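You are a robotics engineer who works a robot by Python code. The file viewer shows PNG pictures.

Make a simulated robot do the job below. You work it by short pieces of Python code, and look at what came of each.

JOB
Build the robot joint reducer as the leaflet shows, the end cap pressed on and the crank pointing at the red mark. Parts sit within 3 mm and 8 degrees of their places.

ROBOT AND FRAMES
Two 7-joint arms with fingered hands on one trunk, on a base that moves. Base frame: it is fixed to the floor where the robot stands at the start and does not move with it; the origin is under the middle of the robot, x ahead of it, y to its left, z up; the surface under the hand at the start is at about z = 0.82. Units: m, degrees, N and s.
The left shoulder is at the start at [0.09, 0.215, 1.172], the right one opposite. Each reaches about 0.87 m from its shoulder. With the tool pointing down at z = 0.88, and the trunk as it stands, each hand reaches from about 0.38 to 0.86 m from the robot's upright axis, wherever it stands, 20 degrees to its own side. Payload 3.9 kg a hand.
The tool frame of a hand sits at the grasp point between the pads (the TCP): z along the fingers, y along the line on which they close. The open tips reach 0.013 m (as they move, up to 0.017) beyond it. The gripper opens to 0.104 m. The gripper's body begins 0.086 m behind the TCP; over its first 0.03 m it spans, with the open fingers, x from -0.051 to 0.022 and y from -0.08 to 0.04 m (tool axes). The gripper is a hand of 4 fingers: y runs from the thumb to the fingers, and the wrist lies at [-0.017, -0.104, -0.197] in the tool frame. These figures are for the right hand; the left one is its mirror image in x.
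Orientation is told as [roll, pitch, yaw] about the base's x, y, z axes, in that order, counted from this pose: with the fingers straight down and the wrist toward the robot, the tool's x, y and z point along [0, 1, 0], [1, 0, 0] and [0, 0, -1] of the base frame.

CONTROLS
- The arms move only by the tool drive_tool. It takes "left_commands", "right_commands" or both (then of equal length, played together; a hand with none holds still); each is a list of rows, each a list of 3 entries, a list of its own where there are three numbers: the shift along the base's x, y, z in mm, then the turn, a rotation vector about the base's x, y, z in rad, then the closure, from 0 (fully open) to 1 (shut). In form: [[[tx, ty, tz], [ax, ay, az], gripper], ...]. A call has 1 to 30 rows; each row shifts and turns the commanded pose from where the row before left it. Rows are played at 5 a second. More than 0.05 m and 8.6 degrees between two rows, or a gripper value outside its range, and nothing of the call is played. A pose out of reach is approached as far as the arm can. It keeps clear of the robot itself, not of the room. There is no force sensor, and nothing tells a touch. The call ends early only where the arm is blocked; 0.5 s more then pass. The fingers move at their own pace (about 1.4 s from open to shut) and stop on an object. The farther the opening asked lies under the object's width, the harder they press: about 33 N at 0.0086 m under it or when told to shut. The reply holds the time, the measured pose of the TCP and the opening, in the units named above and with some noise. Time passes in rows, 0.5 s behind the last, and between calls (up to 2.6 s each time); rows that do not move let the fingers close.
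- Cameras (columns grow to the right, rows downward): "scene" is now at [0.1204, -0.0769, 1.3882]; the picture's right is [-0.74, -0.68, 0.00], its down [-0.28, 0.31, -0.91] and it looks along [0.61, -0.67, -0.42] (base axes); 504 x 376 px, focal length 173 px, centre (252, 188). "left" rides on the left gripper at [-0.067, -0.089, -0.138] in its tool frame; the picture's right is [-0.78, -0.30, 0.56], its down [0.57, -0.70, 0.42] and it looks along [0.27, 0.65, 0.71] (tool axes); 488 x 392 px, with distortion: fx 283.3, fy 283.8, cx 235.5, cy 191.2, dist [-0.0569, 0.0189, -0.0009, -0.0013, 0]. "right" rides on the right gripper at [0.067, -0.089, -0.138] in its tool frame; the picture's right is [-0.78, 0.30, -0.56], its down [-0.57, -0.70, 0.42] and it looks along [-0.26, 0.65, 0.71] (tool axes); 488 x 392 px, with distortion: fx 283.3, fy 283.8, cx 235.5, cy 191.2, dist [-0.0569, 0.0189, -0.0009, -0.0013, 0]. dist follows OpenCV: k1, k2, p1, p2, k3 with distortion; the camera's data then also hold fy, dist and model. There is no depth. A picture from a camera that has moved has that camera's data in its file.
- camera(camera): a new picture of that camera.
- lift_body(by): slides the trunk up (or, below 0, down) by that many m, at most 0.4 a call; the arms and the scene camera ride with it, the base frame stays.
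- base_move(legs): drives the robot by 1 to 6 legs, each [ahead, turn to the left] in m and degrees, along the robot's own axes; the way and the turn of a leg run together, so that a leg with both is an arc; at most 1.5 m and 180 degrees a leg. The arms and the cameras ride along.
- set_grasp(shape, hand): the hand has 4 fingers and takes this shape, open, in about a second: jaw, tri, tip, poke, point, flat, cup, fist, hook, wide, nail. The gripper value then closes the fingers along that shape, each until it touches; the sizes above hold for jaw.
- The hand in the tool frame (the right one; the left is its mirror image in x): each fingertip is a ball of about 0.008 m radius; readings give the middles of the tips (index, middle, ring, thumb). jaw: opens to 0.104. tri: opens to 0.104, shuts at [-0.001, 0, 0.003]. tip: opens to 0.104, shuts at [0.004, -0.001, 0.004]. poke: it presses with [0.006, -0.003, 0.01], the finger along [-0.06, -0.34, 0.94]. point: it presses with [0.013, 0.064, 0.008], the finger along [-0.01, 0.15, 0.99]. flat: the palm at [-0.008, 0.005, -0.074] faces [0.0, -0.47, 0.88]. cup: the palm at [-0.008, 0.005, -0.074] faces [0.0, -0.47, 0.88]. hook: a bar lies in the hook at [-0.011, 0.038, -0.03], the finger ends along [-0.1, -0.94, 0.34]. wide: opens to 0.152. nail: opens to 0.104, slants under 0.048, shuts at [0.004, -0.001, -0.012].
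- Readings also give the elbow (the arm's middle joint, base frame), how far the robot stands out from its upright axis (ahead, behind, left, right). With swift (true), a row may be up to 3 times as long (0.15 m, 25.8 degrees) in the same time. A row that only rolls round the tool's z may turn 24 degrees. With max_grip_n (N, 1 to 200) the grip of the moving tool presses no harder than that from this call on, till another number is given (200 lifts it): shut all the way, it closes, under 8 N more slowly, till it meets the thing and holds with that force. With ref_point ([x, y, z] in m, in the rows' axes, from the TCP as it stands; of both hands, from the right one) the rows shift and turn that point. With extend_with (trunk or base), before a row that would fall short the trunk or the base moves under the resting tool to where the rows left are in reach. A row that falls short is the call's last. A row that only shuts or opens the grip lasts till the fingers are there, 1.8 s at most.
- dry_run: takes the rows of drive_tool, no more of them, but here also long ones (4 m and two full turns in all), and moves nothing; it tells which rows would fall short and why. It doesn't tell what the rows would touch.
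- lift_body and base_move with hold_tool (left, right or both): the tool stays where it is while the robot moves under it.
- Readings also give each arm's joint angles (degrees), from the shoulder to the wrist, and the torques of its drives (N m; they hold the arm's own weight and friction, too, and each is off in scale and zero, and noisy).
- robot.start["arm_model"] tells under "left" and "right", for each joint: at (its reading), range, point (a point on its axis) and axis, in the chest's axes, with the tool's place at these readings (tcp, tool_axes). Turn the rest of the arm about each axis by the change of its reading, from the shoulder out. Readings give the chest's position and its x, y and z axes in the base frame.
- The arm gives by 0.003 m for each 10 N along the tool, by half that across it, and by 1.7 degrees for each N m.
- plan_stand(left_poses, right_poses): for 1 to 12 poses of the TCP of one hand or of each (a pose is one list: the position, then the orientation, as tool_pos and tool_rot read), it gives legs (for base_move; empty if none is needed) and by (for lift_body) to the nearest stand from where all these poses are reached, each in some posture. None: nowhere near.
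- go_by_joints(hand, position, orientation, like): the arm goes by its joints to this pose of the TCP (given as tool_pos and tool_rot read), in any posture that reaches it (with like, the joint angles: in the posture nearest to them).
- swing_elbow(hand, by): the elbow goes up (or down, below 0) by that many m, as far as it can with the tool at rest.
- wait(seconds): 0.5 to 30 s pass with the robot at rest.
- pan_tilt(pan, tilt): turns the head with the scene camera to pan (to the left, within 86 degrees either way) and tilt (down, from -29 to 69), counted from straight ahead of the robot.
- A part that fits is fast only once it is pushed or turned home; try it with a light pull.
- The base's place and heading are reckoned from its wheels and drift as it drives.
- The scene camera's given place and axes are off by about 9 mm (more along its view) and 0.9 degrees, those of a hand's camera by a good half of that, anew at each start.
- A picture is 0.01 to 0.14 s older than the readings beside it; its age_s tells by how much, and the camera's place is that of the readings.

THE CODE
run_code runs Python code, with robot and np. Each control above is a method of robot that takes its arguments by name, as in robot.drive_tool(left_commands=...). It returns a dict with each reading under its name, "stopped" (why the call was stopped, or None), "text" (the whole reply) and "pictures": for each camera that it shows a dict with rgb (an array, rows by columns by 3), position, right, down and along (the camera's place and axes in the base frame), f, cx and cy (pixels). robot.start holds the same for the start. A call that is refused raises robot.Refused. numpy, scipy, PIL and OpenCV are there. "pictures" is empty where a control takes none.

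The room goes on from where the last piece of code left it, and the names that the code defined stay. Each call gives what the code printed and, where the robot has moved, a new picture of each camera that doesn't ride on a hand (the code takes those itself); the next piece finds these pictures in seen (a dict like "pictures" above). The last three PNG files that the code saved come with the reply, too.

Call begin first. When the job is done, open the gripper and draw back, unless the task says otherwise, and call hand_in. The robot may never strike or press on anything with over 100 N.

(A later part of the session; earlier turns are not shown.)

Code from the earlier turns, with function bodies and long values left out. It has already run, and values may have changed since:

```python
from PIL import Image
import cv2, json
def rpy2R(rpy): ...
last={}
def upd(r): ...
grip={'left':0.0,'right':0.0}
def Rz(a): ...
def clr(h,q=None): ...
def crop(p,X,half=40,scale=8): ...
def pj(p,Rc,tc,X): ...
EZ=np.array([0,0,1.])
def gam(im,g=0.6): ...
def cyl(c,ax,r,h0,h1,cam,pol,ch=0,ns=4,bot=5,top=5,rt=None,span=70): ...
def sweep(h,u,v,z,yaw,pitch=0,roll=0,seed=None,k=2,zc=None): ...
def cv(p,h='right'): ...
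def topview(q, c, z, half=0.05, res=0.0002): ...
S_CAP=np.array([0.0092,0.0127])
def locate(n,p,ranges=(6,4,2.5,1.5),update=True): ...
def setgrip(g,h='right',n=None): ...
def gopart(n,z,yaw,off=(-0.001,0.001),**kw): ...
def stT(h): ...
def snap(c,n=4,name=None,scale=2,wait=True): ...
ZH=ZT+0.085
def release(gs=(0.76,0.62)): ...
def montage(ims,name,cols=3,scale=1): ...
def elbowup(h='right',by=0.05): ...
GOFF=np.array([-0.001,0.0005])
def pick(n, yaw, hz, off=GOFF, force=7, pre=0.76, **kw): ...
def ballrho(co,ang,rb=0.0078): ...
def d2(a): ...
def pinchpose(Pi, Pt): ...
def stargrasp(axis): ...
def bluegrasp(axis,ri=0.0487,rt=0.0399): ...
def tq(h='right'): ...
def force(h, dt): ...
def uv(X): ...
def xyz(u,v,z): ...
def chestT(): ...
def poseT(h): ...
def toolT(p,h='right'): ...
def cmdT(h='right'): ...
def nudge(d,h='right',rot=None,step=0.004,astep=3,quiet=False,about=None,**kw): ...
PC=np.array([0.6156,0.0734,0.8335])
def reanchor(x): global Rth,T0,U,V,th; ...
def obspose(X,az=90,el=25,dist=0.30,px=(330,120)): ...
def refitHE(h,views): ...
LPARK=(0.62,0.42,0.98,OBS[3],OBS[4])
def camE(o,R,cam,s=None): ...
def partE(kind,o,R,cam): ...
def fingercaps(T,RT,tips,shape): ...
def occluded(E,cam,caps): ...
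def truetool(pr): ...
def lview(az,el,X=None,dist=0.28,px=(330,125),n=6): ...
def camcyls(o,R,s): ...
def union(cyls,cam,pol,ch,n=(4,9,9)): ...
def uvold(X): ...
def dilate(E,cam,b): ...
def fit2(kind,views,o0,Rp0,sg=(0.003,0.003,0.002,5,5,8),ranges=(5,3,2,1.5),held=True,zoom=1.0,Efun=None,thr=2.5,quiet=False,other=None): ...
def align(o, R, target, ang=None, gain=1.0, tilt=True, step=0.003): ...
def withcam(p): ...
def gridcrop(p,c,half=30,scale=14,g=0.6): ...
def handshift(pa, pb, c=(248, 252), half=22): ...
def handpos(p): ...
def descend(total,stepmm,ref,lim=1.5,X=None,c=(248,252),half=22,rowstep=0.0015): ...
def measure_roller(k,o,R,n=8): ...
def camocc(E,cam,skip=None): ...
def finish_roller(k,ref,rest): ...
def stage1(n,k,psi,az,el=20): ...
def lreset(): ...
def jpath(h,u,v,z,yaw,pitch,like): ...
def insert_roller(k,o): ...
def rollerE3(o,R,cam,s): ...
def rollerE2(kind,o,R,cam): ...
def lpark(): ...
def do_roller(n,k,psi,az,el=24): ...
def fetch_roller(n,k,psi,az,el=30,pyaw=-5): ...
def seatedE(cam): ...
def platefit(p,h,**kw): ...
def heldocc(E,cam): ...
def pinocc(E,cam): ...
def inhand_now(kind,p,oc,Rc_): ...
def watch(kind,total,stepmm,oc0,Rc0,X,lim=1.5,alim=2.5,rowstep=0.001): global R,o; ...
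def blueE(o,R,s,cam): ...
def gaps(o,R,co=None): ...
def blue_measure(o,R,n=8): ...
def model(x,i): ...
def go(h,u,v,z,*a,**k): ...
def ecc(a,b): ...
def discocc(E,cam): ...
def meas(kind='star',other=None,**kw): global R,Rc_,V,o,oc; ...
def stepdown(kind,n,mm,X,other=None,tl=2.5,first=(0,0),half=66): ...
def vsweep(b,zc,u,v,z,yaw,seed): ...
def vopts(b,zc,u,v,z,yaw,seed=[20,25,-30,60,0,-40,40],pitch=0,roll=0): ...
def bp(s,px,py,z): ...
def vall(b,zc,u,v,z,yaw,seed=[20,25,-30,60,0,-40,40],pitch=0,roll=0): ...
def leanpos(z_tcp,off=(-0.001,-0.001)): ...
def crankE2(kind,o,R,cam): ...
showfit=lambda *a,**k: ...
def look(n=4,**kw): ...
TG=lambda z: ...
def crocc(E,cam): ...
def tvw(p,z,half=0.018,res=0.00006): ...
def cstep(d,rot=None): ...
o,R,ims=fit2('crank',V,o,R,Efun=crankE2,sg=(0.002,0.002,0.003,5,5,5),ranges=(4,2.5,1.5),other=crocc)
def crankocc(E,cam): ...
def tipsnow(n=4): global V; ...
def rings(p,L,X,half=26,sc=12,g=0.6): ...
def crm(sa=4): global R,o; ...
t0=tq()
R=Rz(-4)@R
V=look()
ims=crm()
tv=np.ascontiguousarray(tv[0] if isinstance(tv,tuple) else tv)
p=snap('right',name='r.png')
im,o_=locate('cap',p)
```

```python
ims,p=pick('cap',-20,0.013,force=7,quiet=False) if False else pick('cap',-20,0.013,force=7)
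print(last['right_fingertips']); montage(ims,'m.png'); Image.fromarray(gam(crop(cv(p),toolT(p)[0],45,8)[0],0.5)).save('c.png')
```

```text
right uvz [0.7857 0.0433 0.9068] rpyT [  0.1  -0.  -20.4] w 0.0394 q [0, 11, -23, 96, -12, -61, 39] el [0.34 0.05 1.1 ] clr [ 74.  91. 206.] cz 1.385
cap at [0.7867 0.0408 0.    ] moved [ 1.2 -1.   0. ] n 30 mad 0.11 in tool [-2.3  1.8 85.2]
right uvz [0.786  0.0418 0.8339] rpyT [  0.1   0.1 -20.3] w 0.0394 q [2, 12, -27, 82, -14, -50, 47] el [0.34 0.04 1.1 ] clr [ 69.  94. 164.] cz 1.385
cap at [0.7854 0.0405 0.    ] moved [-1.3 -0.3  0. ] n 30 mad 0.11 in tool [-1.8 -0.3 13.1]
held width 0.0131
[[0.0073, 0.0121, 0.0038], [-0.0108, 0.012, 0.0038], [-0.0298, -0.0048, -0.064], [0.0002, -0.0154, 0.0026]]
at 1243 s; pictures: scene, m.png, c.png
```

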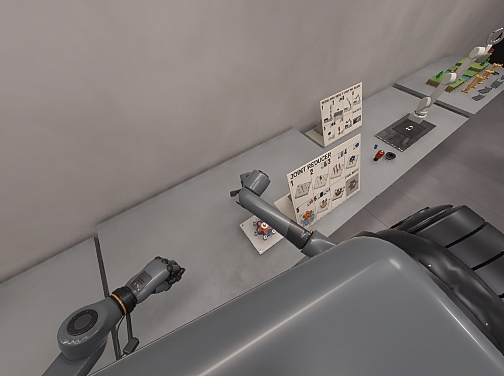

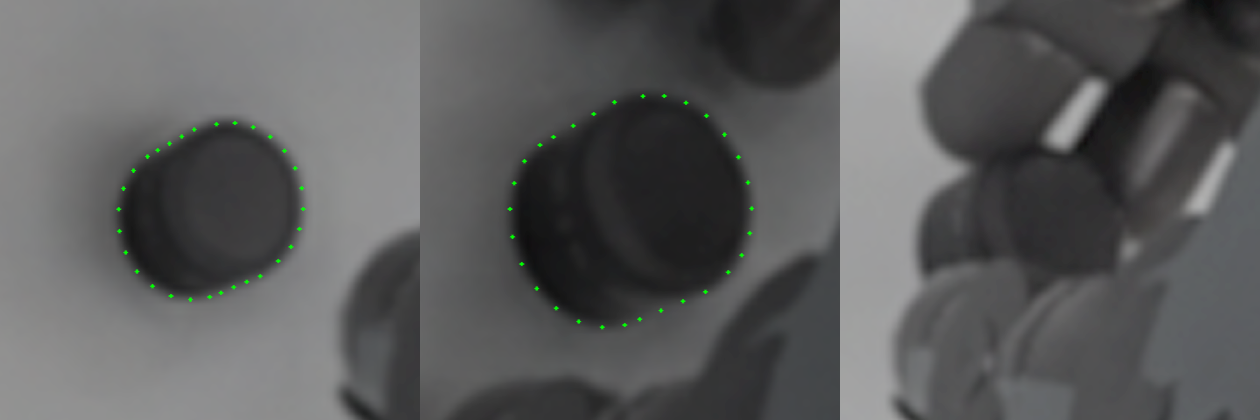

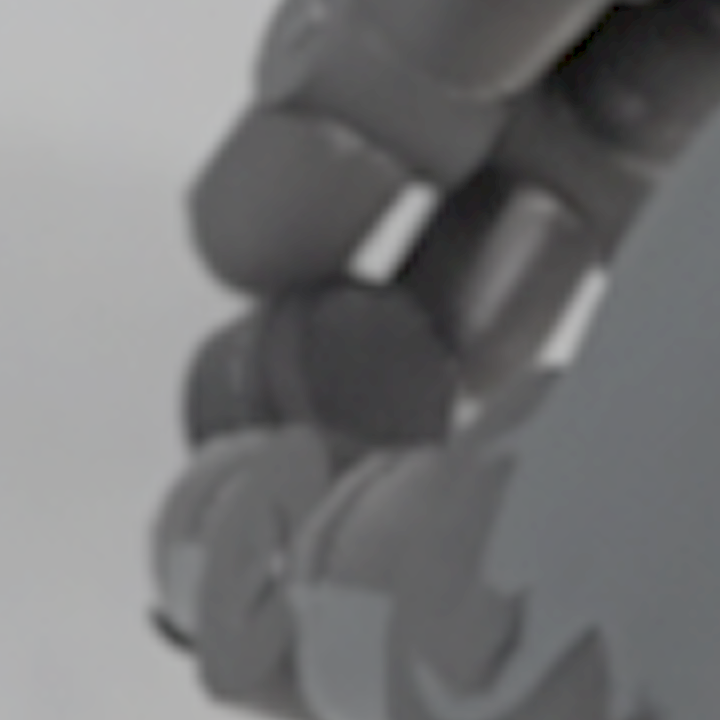

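```python
go('right',0.72,0.068,0.92,-16,step=0.02,quiet=True)
go('right',PC[0]-0.001,PC[1]+0.001,0.912,-14,step=0.015)
lpark(); pl=lview(85,15,X=PC+[0,0,0.052],dist=0.25); stT('left')
V=look(6); T,RT=truetool(V[0]); oc=np.array([-0.001,-0.001,0.013]); Rc_=RT.T@np.eye(3)
o,R,ims=fit2('cap',V,T+RT@oc,np.eye(3),sg=(0.002,0.002,0.002,5,5,1),ranges=(5,3,2,1.5),thr=1.5)
print('in hand',RT.T@(o-T)*1000)
montage(ims+[gam(crop(cv(V[1],'left'),PC+[0,0,0.058],42,7)[0],0.55)],'m.png')
```

```text
right uvz [0.6155 0.0751 0.9125] rpyT [  0.4  -0.1 -14.3] w 0.0131 q [-31, 22, -31, 123, -19, -55, 40] el [0.17 0.04 1.14] clr [ 74.  73. 236.] cz 1.386
left uvz [0.7095 0.165  0.8812] rpyT [  0.2 -33.  -87.8] w 0.0001 q [11, 18, -44, 66, -66, 38, 72] el [0.49 0.58 1.11] clr [210. 101. 122.] cz 1.386
  cap rel plate mm [ 0.41  0.07 63.85] tilt [-0.5  7.5] ang 0.0 n [12, 17] mad 0.09 sd [0.35 0.4  0.42 1.37 1.24 1.  ] nuis [-0.   0.  -0.   0.  -0.1 -0.1  0.2 -0.2]
in hand [-2.6523 -0.1055 14.1711]
at 1250 s; pictures: scene, m.png
```

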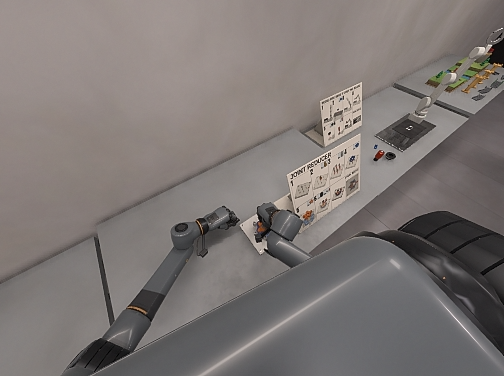

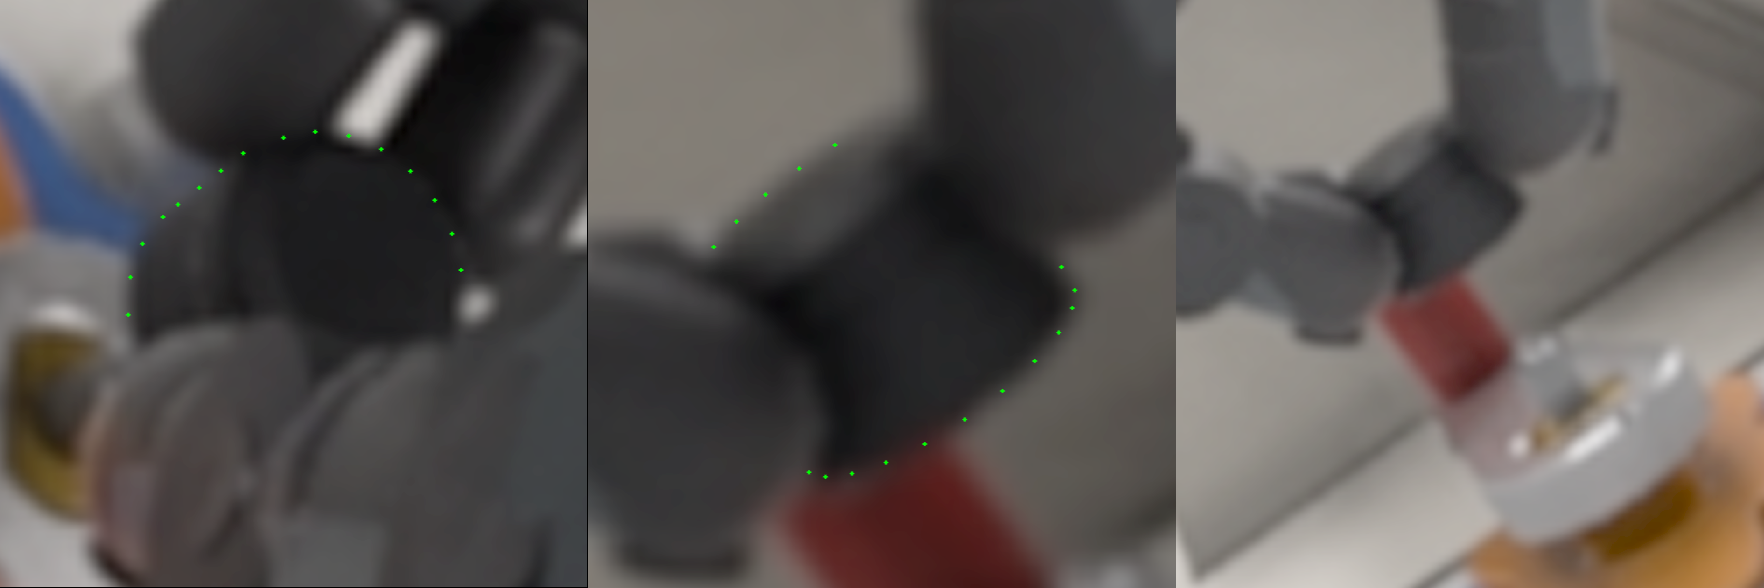

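```python
V0=V; pa=lview(66,15,X=PC+[0,0,0.052],dist=0.25); pb=lview(100,15,X=PC+[0,0,0.052],dist=0.25); pb=lview(118,15,X=PC+[0,0,0.052],dist=0.25); stT('left')
def capE2(kind,o,R,cam):
    E=cyl(o,R[:,2],S_CAP[0],0.0003,S_CAP[1],cam,-1,0,4,15,11,rt=S_CAP[0]-0.0005,span=75)
    c=R.T@(cam-o)
    if c[2]/np.linalg.norm(c)<0.5: E[-11:,10]=-1
    return E
o2,R2,ims=fit2('cap',[V0[0],V0[1],pa,pb],o,np.eye(3),sg=(0.002,0.002,0.002,6,6,1),ranges=(3,2,1.5),thr=1.5,Efun=capE2)
montage([gam(i,0.75) for i in ims],'m.png')
```

```text
left uvz [0.6443 0.1972 0.8805] rpyT [ -0.1 -33.2 -54.9] w 0.0001 q [-25, 8, -37, 88, -70, 12, 58] el [0.3  0.57 1.12] clr [226.  60. 121.] cz 1.386
  cap rel plate mm [ 0.69 -0.16 63.09] tilt [-0.9  6. ] ang 0.0 n [12, 16, 14, 16] mad 0.2 sd [0.3  0.37 0.36 1.62 1.16 1.  ] nuis [ 0.   0.  -0.   0.1 -0.   0.1  0.9 -0.2  0.1 -0.  -1.1  0.1 -0.1 -0.1  0.5  0.3]
at 1256 s; pictures: scene, m.png
```

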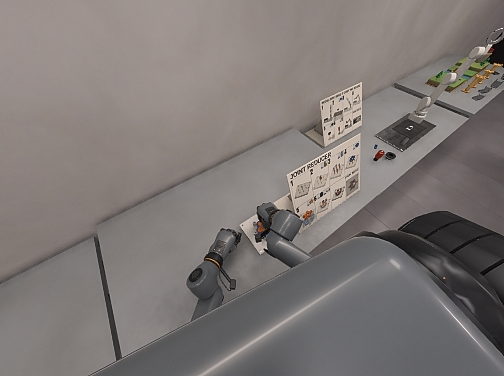

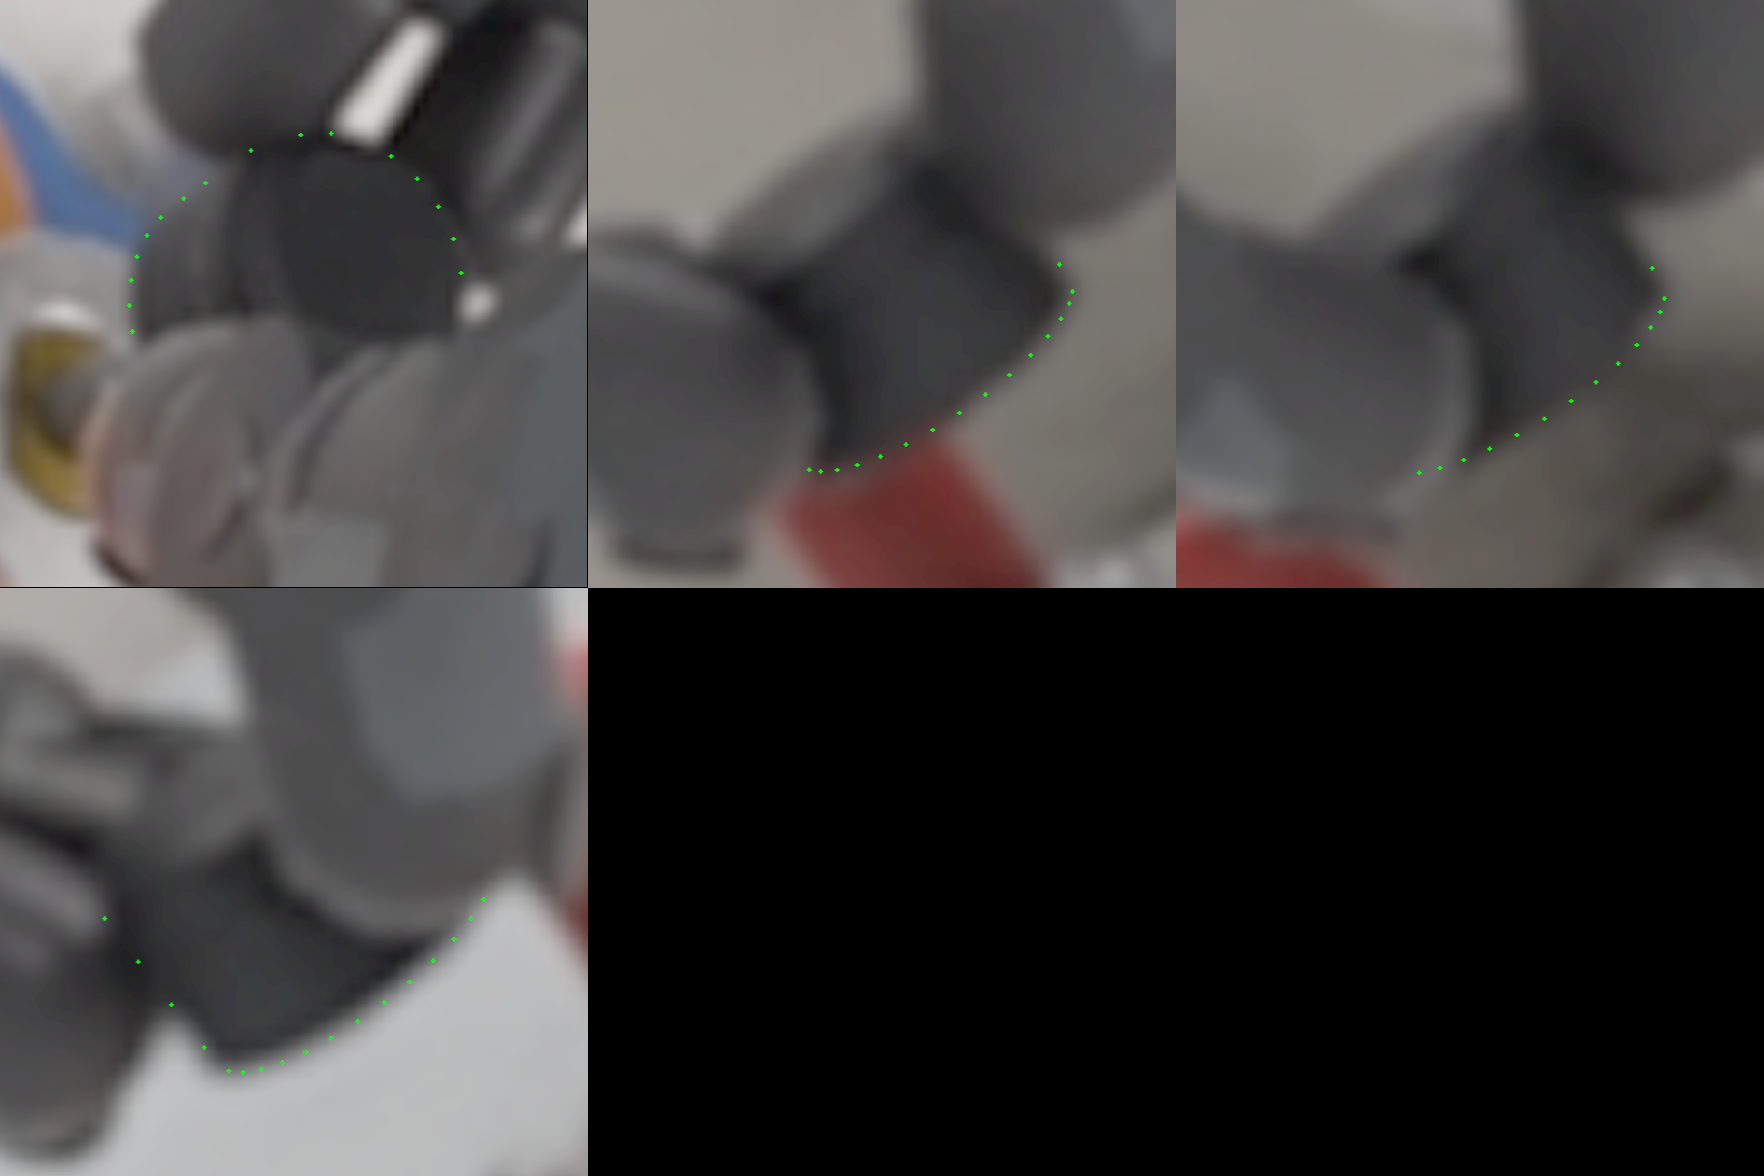

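```python
pl=lview(100,15,X=PC+[0,0,0.050],dist=0.25); pl=lview(88,15,X=PC+[0,0,0.050],dist=0.25)
o,R=o2,R2; ax=np.cross(R[:,2],EZ); rv=np.degrees(ax)*0.9
nudge(PC+np.array([0.0003,-0.0003,0.052])-o,rot=rv,about=o,step=0.003,astep=1.5,quiet=True); stT('right')
T,RT=truetool(V0[0]); oc=RT.T@(o-T); Rc_=RT.T@R
def capocc(E,cam): return np.zeros(len(E),bool)
KC=dict(Efun=capE2,sg=(0.001,0.001,0.001,2,2,1),ranges=(3,2,1.5),thr=1.5)
ims=meas('cap',None,**KC)
def sideview(p,z0=0.028,z1=0.072,half=0.022,res=0.00008,g=0.55):
    # picture resampled on the upright plane through the pin that faces the camera
    d=p['tc']-PC; d[2]=0; d/=np.linalg.norm(d); e=np.cross(EZ,d)
    xs=np.arange(-half,half,res); zs=np.arange(z1,z0,-res); X=PC+xs[None,:,None]*e+zs[:,None,None]*EZ
    q=pj(p,p['Rc'],p['tc'],X.reshape(-1,3)).reshape(len(zs),len(xs),2).astype(np.float32)
    im=np.ascontiguousarray(gam(cv2.remap(p['rgb'].astype(np.uint8),q[...,0],q[...,1],cv2.INTER_CUBIC),g))
    for x_ in (-0.0092,-0.003,0.003,0.0092): im[::8,int((x_+half)/res)]=(0,255,0)
    for z_ in (0.0374,0.047): im[int((z1-z_)/res),::8]=(0,255,255)
    return im
montage([gam(i,0.8) for i in ims]+[sideview(V[1])],'m.png')
```

```text
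right uvz [0.6141 0.0729 0.9015] rpyT [  4.8   2.  -14.2] w 0.011 q [-30, 24, -29, 122, -11, -53, 39] el [0.17 0.03 1.14] clr [ 67.  87. 232.] cz 1.386
  cap rel plate mm [ 0.82 -1.07 52.07] tilt [-0.5  2.8] ang 0.1 n [9, 14] mad 0.14 sd [0.36 0.34 0.44 1.44 1.17 1.  ] nuis [-0.   0.  -0.  -0.  -0.1 -0.   0.4 -0.2]
   hand [ 1.3  0.3 67.4] in hand [-2.8  0.6 15.2] cmd [-1.  -0.4 67.6]
at 1261 s; pictures: scene, m.png
```

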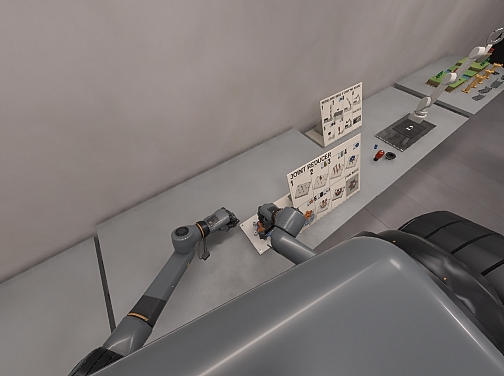

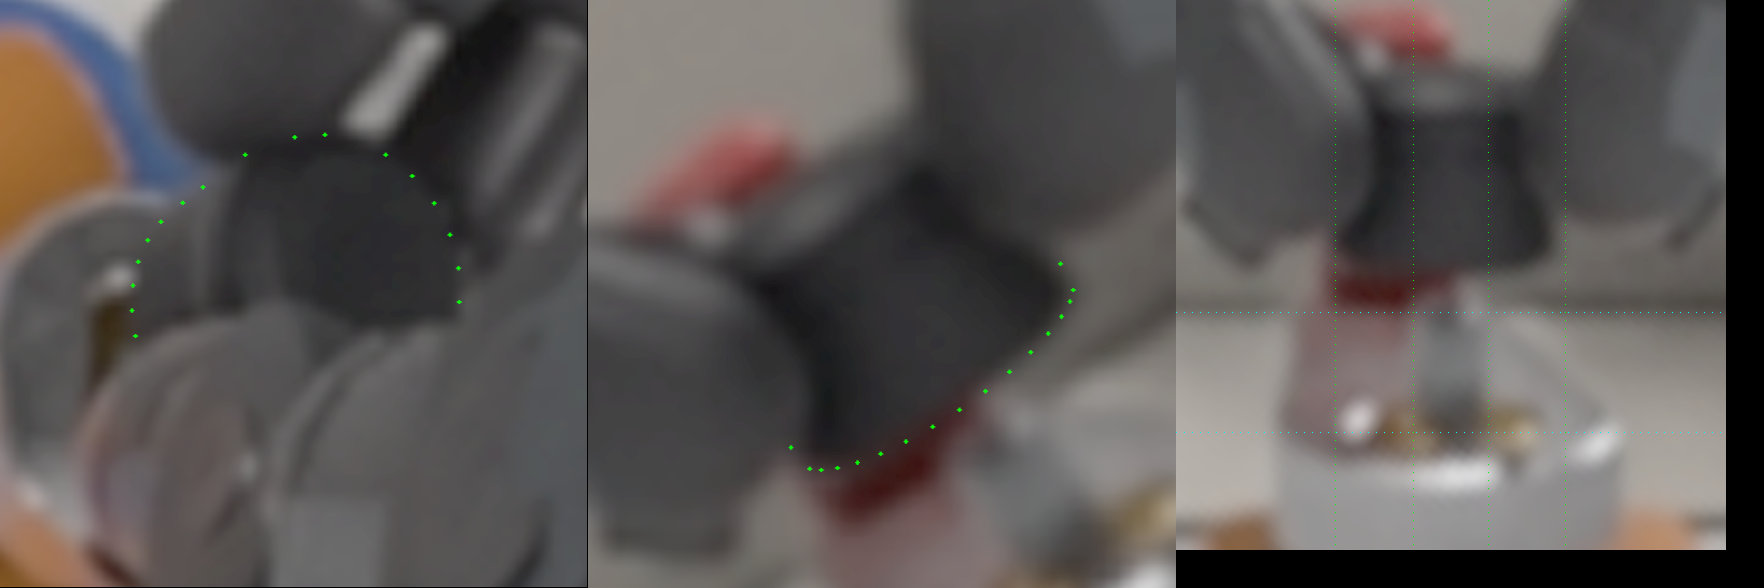

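```python
nudge([-0.0007,0.0008,-0.003],rot=[1.3,0,0],about=o,step=0.0015,quiet=True)
ims=meas('cap',None,**KC); print(last['right_gripper_width'],last['right_fingertips'])
montage([gam(i,0.8) for i in ims]+[sideview(V[1])],'m.png')
```

```text
cap rel plate mm [ 0.27 -1.76 48.96] tilt [0.1 0.9] ang 0.0 n [8, 16] mad 0.28 sd [0.42 0.34 0.45 1.37 1.28 1.  ] nuis [-0.  -0.   0.  -0.1  0.1 -0.1 -0.8  0.3]
   hand [ 0.4 -0.1 64.3] in hand [-3.4  1.1 15. ] cmd [-1.7  0.  64.6]
0.0128 [[0.0073, 0.0121, 0.0038], [-0.0108, 0.012, 0.0038], [-0.0304, -0.0041, -0.0649], [-0.0004, -0.0157, 0.002]]
at 1262 s; pictures: scene, m.png
```

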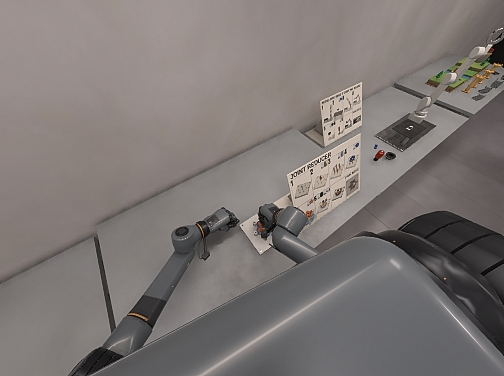

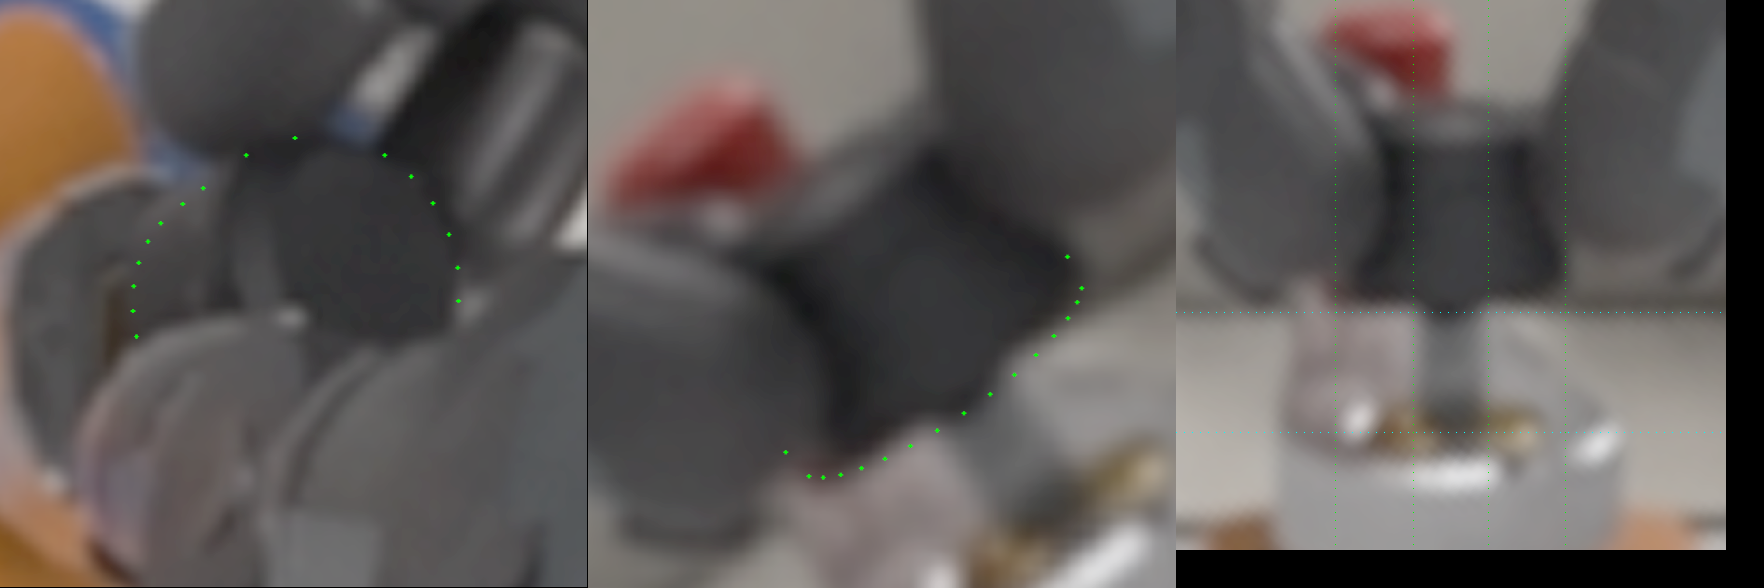

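```python
nudge([0.0,0.0014,0],step=0.0015,quiet=True)
ims=meas('cap',None,**KC); print(last['right_gripper_width'])
montage([gam(i,0.8) for i in ims]+[sideview(V[1])],'m.png')
```

```text
cap rel plate mm [-0.82 -1.29 48.78] tilt [1.5 1.4] ang 0.0 n [10, 17] mad 0.35 sd [0.43 0.35 0.45 1.48 1.23 1.  ] nuis [-0.   0.  -0.   0.  -0.1  0.   0.6 -0.1]
   hand [-0.3  0.4 64.2] in hand [-3.6  0.8 15.1] cmd [-1.7  1.4 64.6]
0.0128
at 1264 s; pictures: scene, m.png
```

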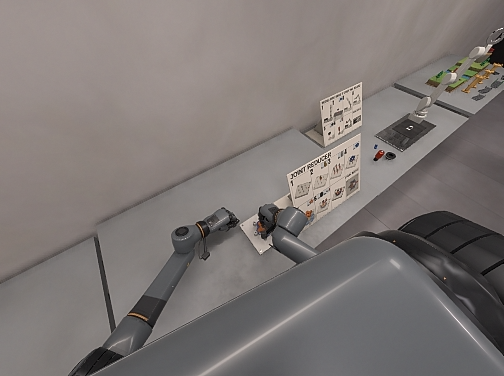

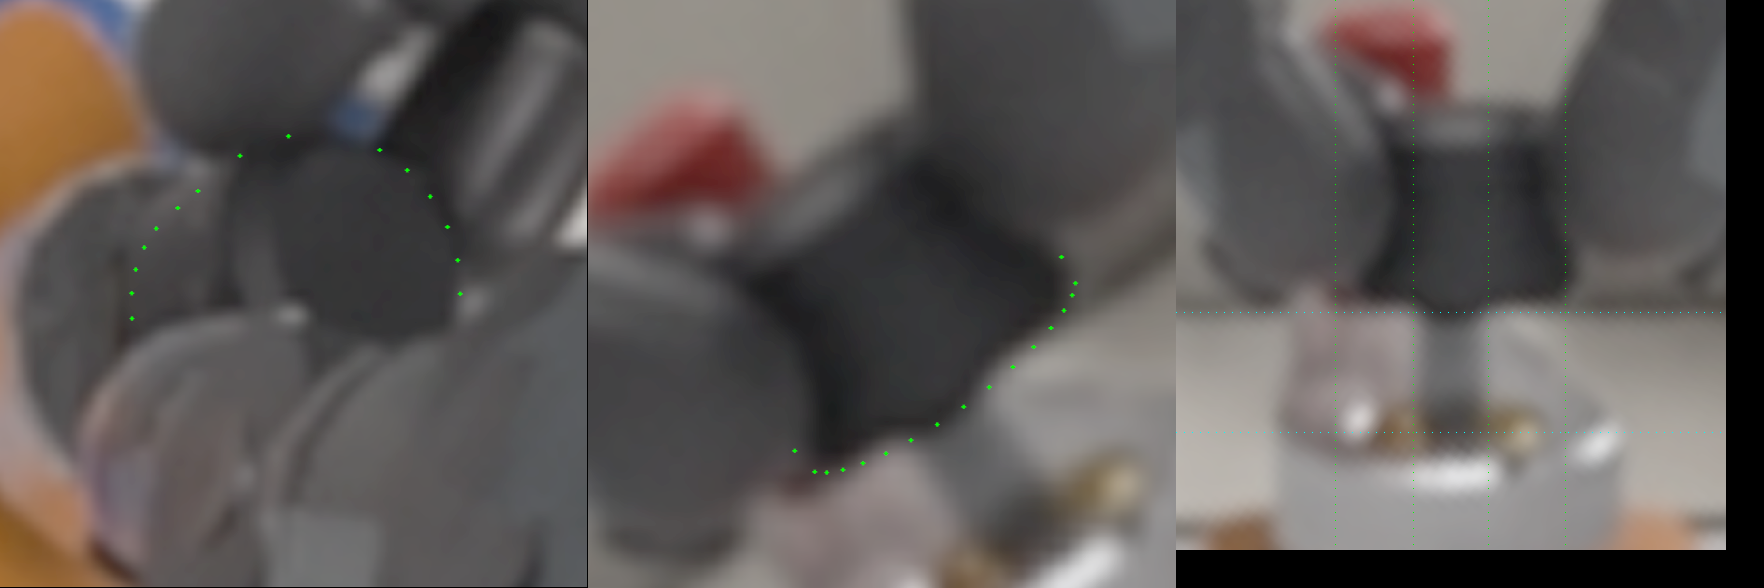

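```python
def kstep(d):
    nudge(np.array(d)/1000,step=0.001,quiet=True); ims=meas('cap',None,**KC); print('   F',force('right',tq()-t0).round(1),last['right_gripper_width'])
    return [cv2.resize(sideview(V[1]),(440,440),interpolation=cv2.INTER_AREA)]
t0=tq(); A=kstep([0.7,0.7,-0.7]); A+=kstep([0,0,-1.5]); A+=kstep([0,0,-1.5]); montage(A,'m.png')
```

```text
cap rel plate mm [ 0.99 -0.64 48.99] tilt [1.1 0.8] ang 0.1 n [10, 17] mad 0.17 sd [0.37 0.34 0.45 1.3  1.21 1.  ] nuis [-0.1  0.1 -0.1  0.  -0.1 -0.   1.5  0.2]
   hand [ 0.7  1.6 64. ] in hand [-3.8  1.7 14.6] cmd [-1.   2.1 63.9]
   F [ 0.   0.9 -0. ] 0.0128
  cap rel plate mm [ 0.86 -1.56 47.25] tilt [1.8 2.6] ang -0.0 n [10, 16] mad 0.06 sd [0.38 0.34 0.44 1.32 1.16 1.  ] nuis [-0.   0.  -0.  -0.  -0.2 -0.   1.5 -0. ]
   hand [ 0.8  1.3 62.3] in hand [-4.5  1.5 14.6] cmd [-1.   2.1 62.4]
   F [-0.2 -0.   0.6] 0.0128
  cap rel plate mm [ 0.67 -1.81 44.49] tilt [3.  3.8] ang -0.1 n [11, 17] mad 0.08 sd [0.37 0.36 0.43 1.4  1.15 1.  ] nuis [-0.   0.  -0.1 -0.  -0.2  0.   1.3 -0.2]
   hand [ 0.9  1.3 59.8] in hand [-4.8  1.4 14.8] cmd [-1.   2.1 60.9]
   F [ 1.3 -1.6 -1.7] 0.0132
at 1268 s; pictures: scene, m.png
```

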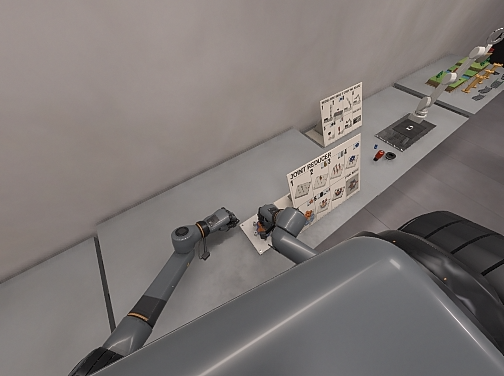

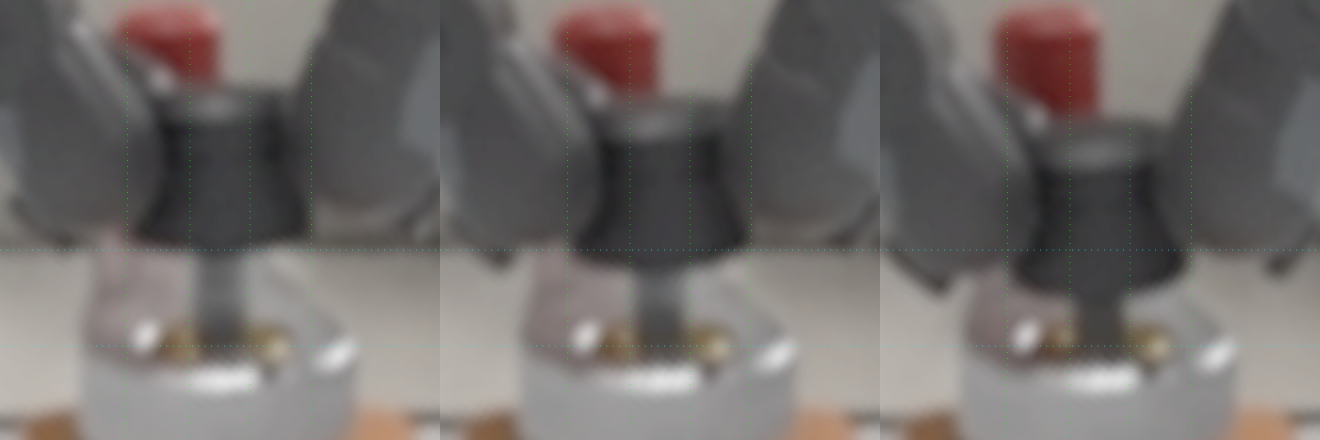

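```python
A=kstep([-0.6,-0.7,-1.0]); A+=kstep([0,0,-1.5]); montage(A,'m.png')
```

```text
cap rel plate mm [ 0.16 -1.53 44.38] tilt [3.3 4.5] ang -0.1 n [8, 17] mad 0.08 sd [0.38 0.38 0.43 1.44 1.18 1.  ] nuis [ 0.   0.  -0.1 -0.1 -0.1  0.   0.8 -0.3]
   hand [ 0.5  1.5 59.6] in hand [-4.7  1.2 14.8] cmd [-1.6  1.4 59.9]
   F [ 1.2 -1.2 -0.3] 0.013
  cap rel plate mm [ 0.43 -2.05 43.37] tilt [4.1 4.4] ang -0.1 n [10, 15] mad 0.23 sd [0.37 0.35 0.44 1.49 1.35 1.  ] nuis [-0.   0.  -0.1 -0.  -0.1 -0.   1.4 -0.1]
   hand [ 0.6  1.3 58.5] in hand [-5.   1.4 14.6] cmd [-1.6  1.4 58.4]
   F [-0.8 -0.2  1. ] 0.0131
at 1270 s; pictures: scene, m.png
```

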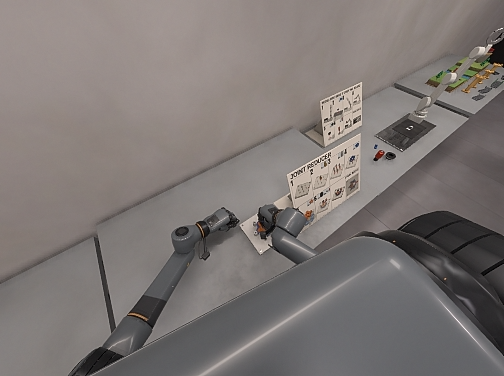

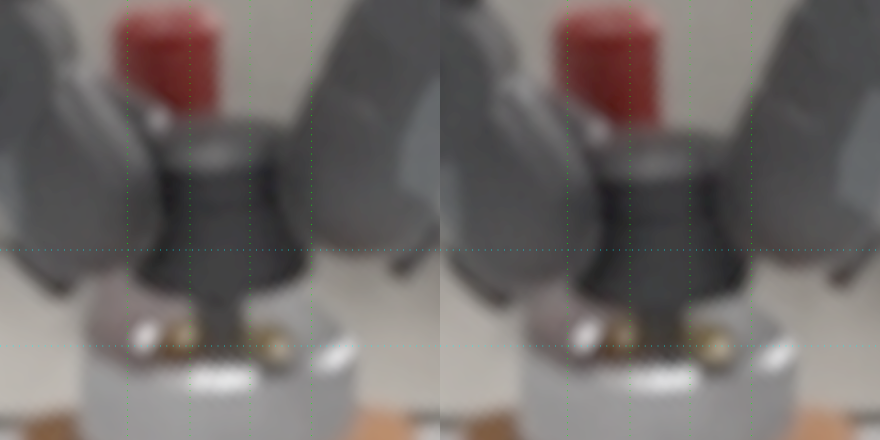

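```python
A=kstep([-0.3,-0.8,-1.3]); 
for i in range(2):
    z0=oc[2]; A+=kstep([0,0,-1.3])
    if oc[2]<0.0138 or o[2]-PC[2]<0.040: break
montage(A,'m.png')
```

```text
cap rel plate mm [ 0.04 -1.69 41.33] tilt [3.2 4.8] ang -0.1 n [9, 14] mad 0.19 sd [0.39 0.37 0.43 1.38 1.25 1.  ] nuis [ 0.   0.  -0.  -0.  -0.1  0.1  0.8 -0.3]
   hand [ 0.4  1.2 56.6] in hand [-4.6  1.1 14.8] cmd [-1.9  0.6 57.1]
   F [ 1.3  0.2 -1.4] 0.0131
  cap rel plate mm [ 0.07 -1.74 39.33] tilt [3.8 6. ] ang -0.1 n [8, 17] mad 0.18 sd [0.42 0.34 0.43 1.52 1.28 1.  ] nuis [ 0.   0.  -0.1 -0.  -0.1  0.   0.7 -0.3]
   hand [ 0.4  1.  54.6] in hand [-4.5  1.1 14.8] cmd [-1.9  0.6 55.8]
   F [-0.1  0.5 -0.3] 0.0131
at 1272 s; pictures: scene, m.png
```

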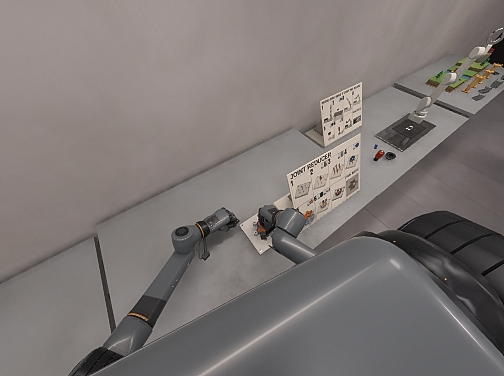

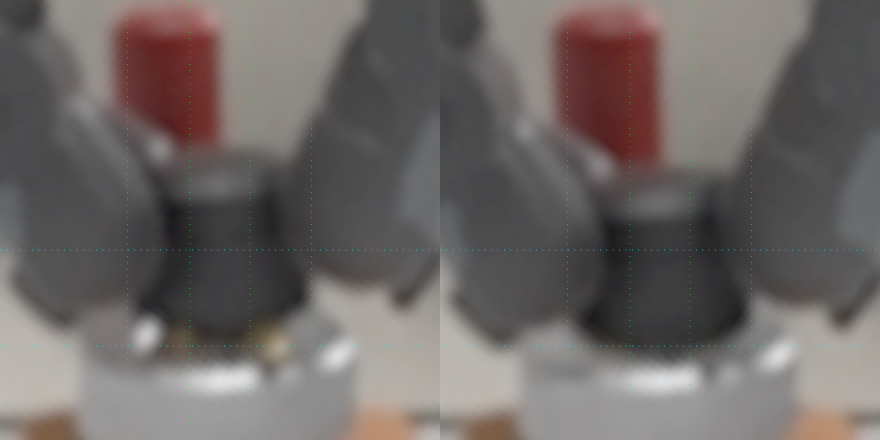

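```python
release((0.8,0.7)); nudge([0,0,0.012],step=0.004,quiet=True); nudge([0,0,0.018],step=0.006,quiet=True)
go('right',0.618,0.062,0.925,-14,step=0.01)
V=look(6)
def capm():
    global oK,RK
    oK,RK,ims=fit2('cap',V,oK,np.eye(3),sg=(0.002,0.002,0.003,4,4,1),ranges=(4,2.5,1.5),thr=1.5); return ims
oK=PC+[0,0,0.0385]; ims=capm(); SV0=sideview(V[1],z0=0.022,z1=0.066); P_before=V[1]
montage([gam(i,0.8) for i in ims]+[SV0],'m.png')
```

```text
right uvz [0.6167 0.0622 0.9246] rpyT [  0.4  -0.1 -14.3] w 0.0288 q [-30, 25, -29, 125, -16, -56, 40] el [0.17 0.02 1.14] clr [ 61.  76. 243.] cz 1.386
  cap rel plate mm [ 0.97 -1.48 37.43] tilt [ 0.1 -1.4] ang 0.0 n [30, 29] mad 0.31 sd [0.29 0.32 0.42 1.39 1.06 1.  ] nuis [-0.1  0.  -0.1  0.2 -0.2 -0.1  1.5 -0. ]
at 1278 s; pictures: scene, m.png
```

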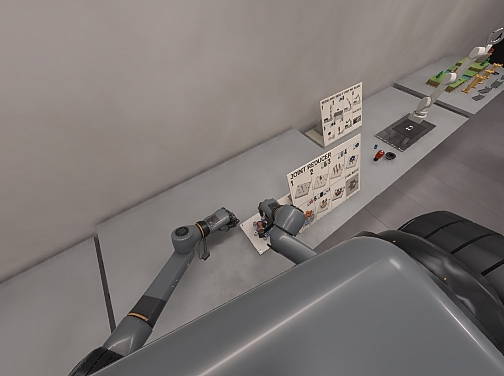

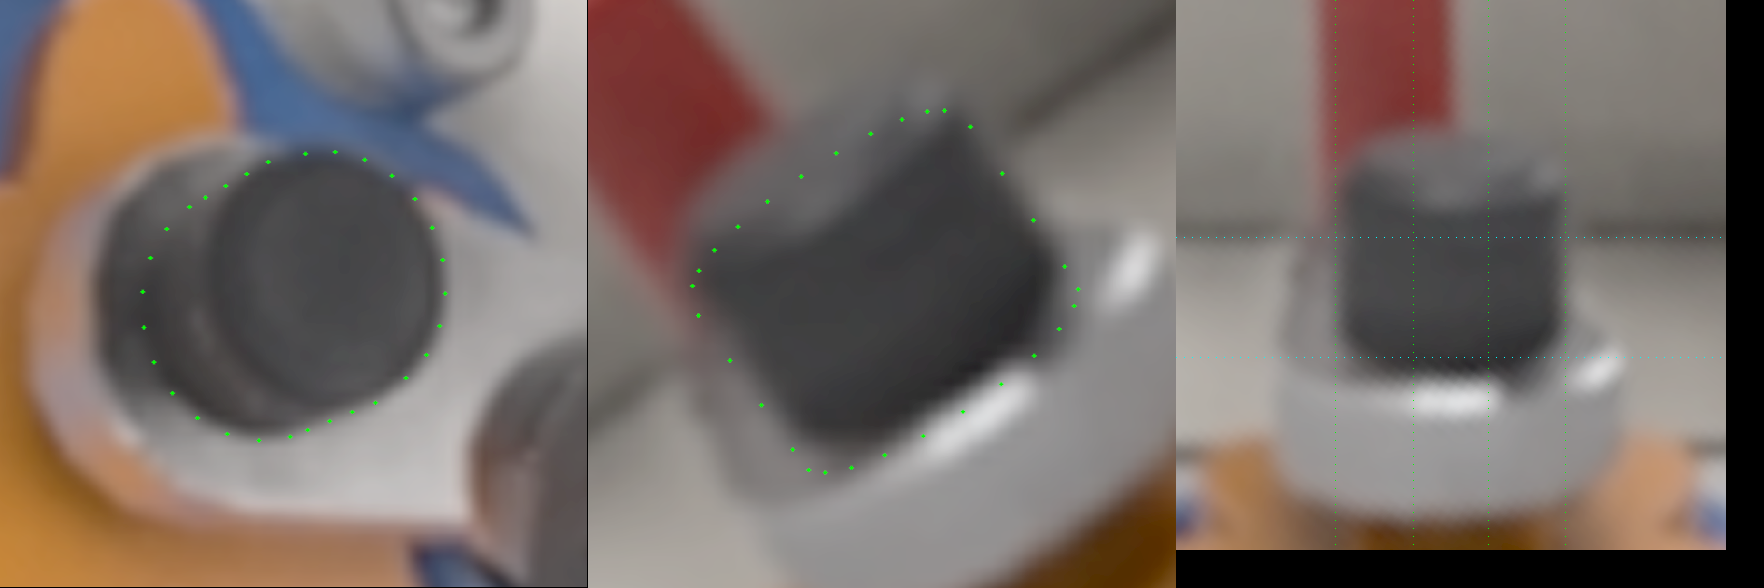

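```python
go('right',0.622,0.07,0.935,-14,step=0.01,quiet=True)
upd(robot.set_grasp(shape='poke',hand='right')); grip['right']=0; setgrip(0.0,n=200); upd(robot.wait(seconds=0.8))
tp=np.array(last['right_fingertips']); print(tp,last['right_gripper_width'])
for pit in (-10,10): print(pit,rpy2R([0,pit,-14])@np.array([-0.06,-0.34,0.94]))
for pit in (0,-10,-18):
    RTp=rpy2R([0,pit,-14]); tgt=PC+np.array([0,0,0.0526+0.008])-RTp@tp[0]; print(pit,tgt); sweep('right',*tgt,-14,pit)
```

```text
[[ 0.0061 -0.0111 -0.0021]
 [-0.0111 -0.0032 -0.0462]
 [-0.0301 -0.0069 -0.0532]
 [ 0.0173 -0.0006 -0.0338]] 0.0001
-10 [-0.181  -0.0167 -0.9848]
10 [-0.4978  0.0623 -0.8667]
0 [0.6249 0.0648 0.892 ]
    [-33.   4. -22. 118. -18. -51.  20.] el [0.18 0.12 1.13] clr [ 70.  38. 222.]
    [-35.  -9. -18. 118. -17. -50.   6.] el [0.2  0.18 1.14] clr [ 70.   1. 222.]
    [-37. -18. -14. 118. -17. -49.  -4.] el [0.21 0.22 1.14] clr [ 70.  -8. 222.]
    [-13.  51. -49. 119. -16. -55.  74.] el [ 0.24 -0.1   1.19] clr [ 70. 116. 222.]
    [  7.  65. -71. 120. -16. -57.  96.] el [ 0.31 -0.16  1.24] clr [ 70. 124. 222.]
    [ 31.  70. -97. 121. -15. -58. 113.] el [ 0.38 -0.17  1.29] clr [ 70. 129. 222.]
    [  56.   67. -124.  121.  -15.  -59.  130.] el [ 0.45 -0.16  1.33] clr [ 70. 133. 222.]
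-10 [0.6251 0.0647 0.894 ]
    [-38.   9. -25. 116. -28. -35.  32.] el [0.15 0.11 1.14] clr [ 69.  44. 202.]
    [-34.  20. -29. 115. -32. -38.  48.] el [0.15 0.05 1.15] clr [ 69.  93. 202.]
    [-30.  31. -34. 115. -35. -41.  62.] el [ 0.17 -0.    1.16] clr [ 69. 103. 202.]
    [-20.  47. -46. 116. -36. -47.  81.] el [ 0.2  -0.08  1.18] clr [ 69. 110. 202.]
    [ -1.  62. -67. 117. -34. -55. 102.] el [ 0.28 -0.14  1.23] clr [ 69. 117. 202.]
    [ 23.  68. -93. 118. -32. -61. 119.] el [ 0.35 -0.17  1.27] clr [ 69. 121. 202.]
    [  47.   66. -120.  118.  -28.  -67.  134.] el [ 0.43 -0.16  1.3 ] clr [ 69. 123. 202.]
    [  67.   56. -142.  119.  -22.  -72.  149.] el [ 0.51 -0.13  1.34] clr [ 69. 123. 202.]
-18 [0.625  0.0648 0.8955]
    [-40.  12. -25. 111. -48. -23.  54.] el [0.14 0.1  1.15] clr [ 70.  54. 183.]
    [-37.  22. -29. 111. -52. -28.  69.] el [0.14 0.04 1.16] clr [ 70. 100. 183.]
    [-46. -13. -18. 116. -16. -20.  -1.] el [0.17 0.22 1.16] clr [ 70. -29. 183.]
    [-25.  44. -43. 111. -53. -41.  92.] el [ 0.19 -0.06  1.18] clr [ 70. 116. 183.]
    [ -0.  62. -71. 113. -47. -57. 113.] el [ 0.28 -0.14  1.23] clr [ 70. 122. 183.]
    [  30.   66. -105.  115.  -41.  -69.  130.] el [ 0.38 -0.16  1.27] clr [ 70. 124. 183.]
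    [  58.   57. -137.  115.  -30.  -79.  148.] el [ 0.48 -0.14  1.31] clr [ 70. 123. 183.]
at 1282 s; pictures: scene
```

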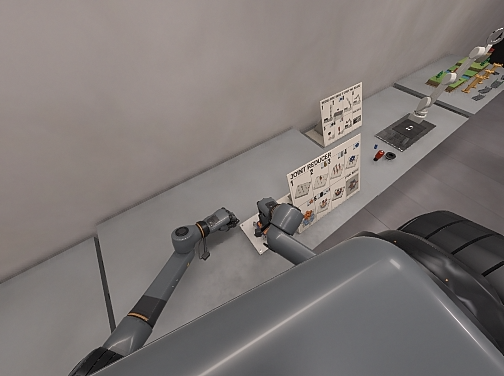

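```python
go('right',0.622,0.066,0.925,-14,-14,step=0.01); upd(robot.wait(seconds=1)); print(last['right_fingertips'])
W=tipsnow(); montage([gam(crop(cv(V[1],'left'),PC+[0,0,0.085],100,4)[0],0.6),gam(crop(cv(V[0]),PC+[0,0,0.075],100,4)[0],0.6)],'m.png')
```

```text
right uvz [0.6214 0.0652 0.9241] rpyT [  0.1 -13.9 -14.3] w 0.0001 q [-38, 19, -28, 120, -36, -35, 48] el [0.14 0.06 1.16] clr [ 67.  78. 223.] cz 1.386
[[0.0061, -0.0111, -0.0021], [-0.0111, -0.0032, -0.0462], [-0.0301, -0.0069, -0.0532], [0.0167, -0.0019, -0.0334]]
  index [-0.7  2.1 90.1] middle [ -7.4 -14.2 134.8] thumb [  3.6  11.8 122.8]
at 1284 s; pictures: scene, m.png
```

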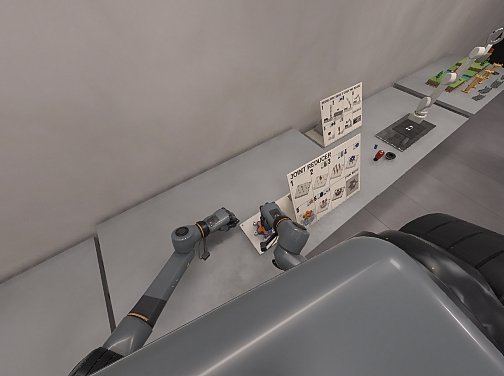

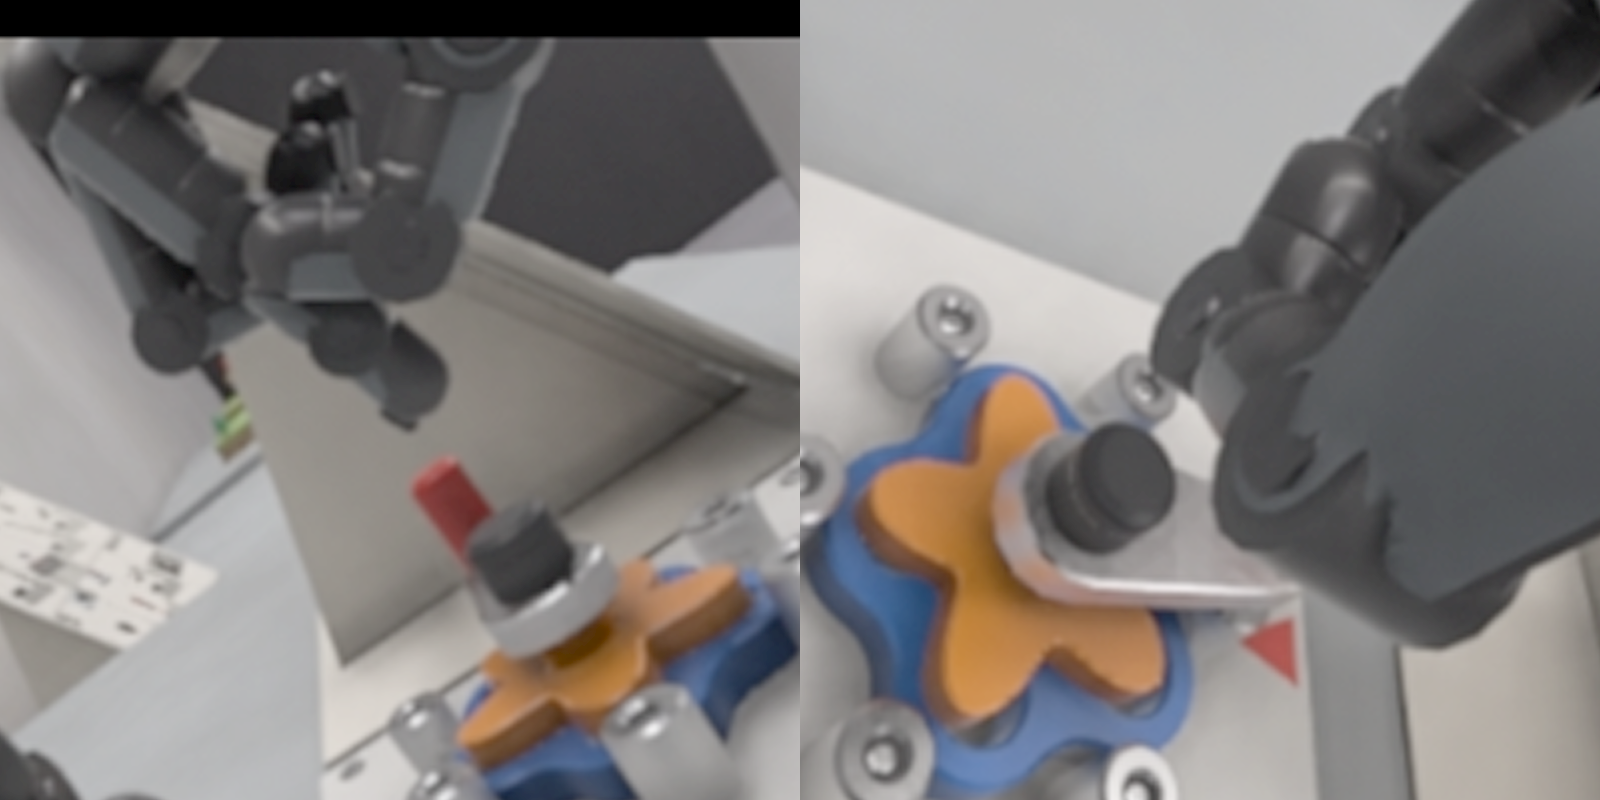

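```python
go('right',0.63,0.075,0.955,-14,-10,step=0.012)
upd(robot.set_grasp(shape='jaw',hand='right')); grip['right']=0; upd(robot.wait(seconds=0.5)); print(last['right_fingertips'])
upd(robot.set_grasp(shape='poke',hand='right')); upd(robot.wait(seconds=1)); print(last['right_fingertips'])
setgrip(1.0); upd(robot.wait(seconds=1)); print(last['right_fingertips'])
```

```text
right uvz [0.6295 0.0745 0.9541] rpyT [  0.2 -10.2 -14.4] w 0.0001 q [-34, 22, -31, 126, -29, -48, 44] el [0.15 0.05 1.15] clr [ 75.  56. 246.] cz 1.386
[[0.0131, 0.0571, 0.0042], [-0.0109, 0.0598, 0.0038], [-0.0351, 0.0597, 0.0017], [0.0009, -0.0602, 0.001]]
[[0.0061, -0.0094, -0.0011], [-0.0109, -0.0042, -0.0447], [-0.0305, -0.0076, -0.0534], [0.0168, -0.0019, -0.0352]]
[[0.0061, -0.0094, -0.0011], [-0.0109, -0.0042, -0.0447], [-0.0305, -0.0076, -0.0534], [0.0168, -0.0019, -0.0352]]
at 1291 s; pictures: scene
```

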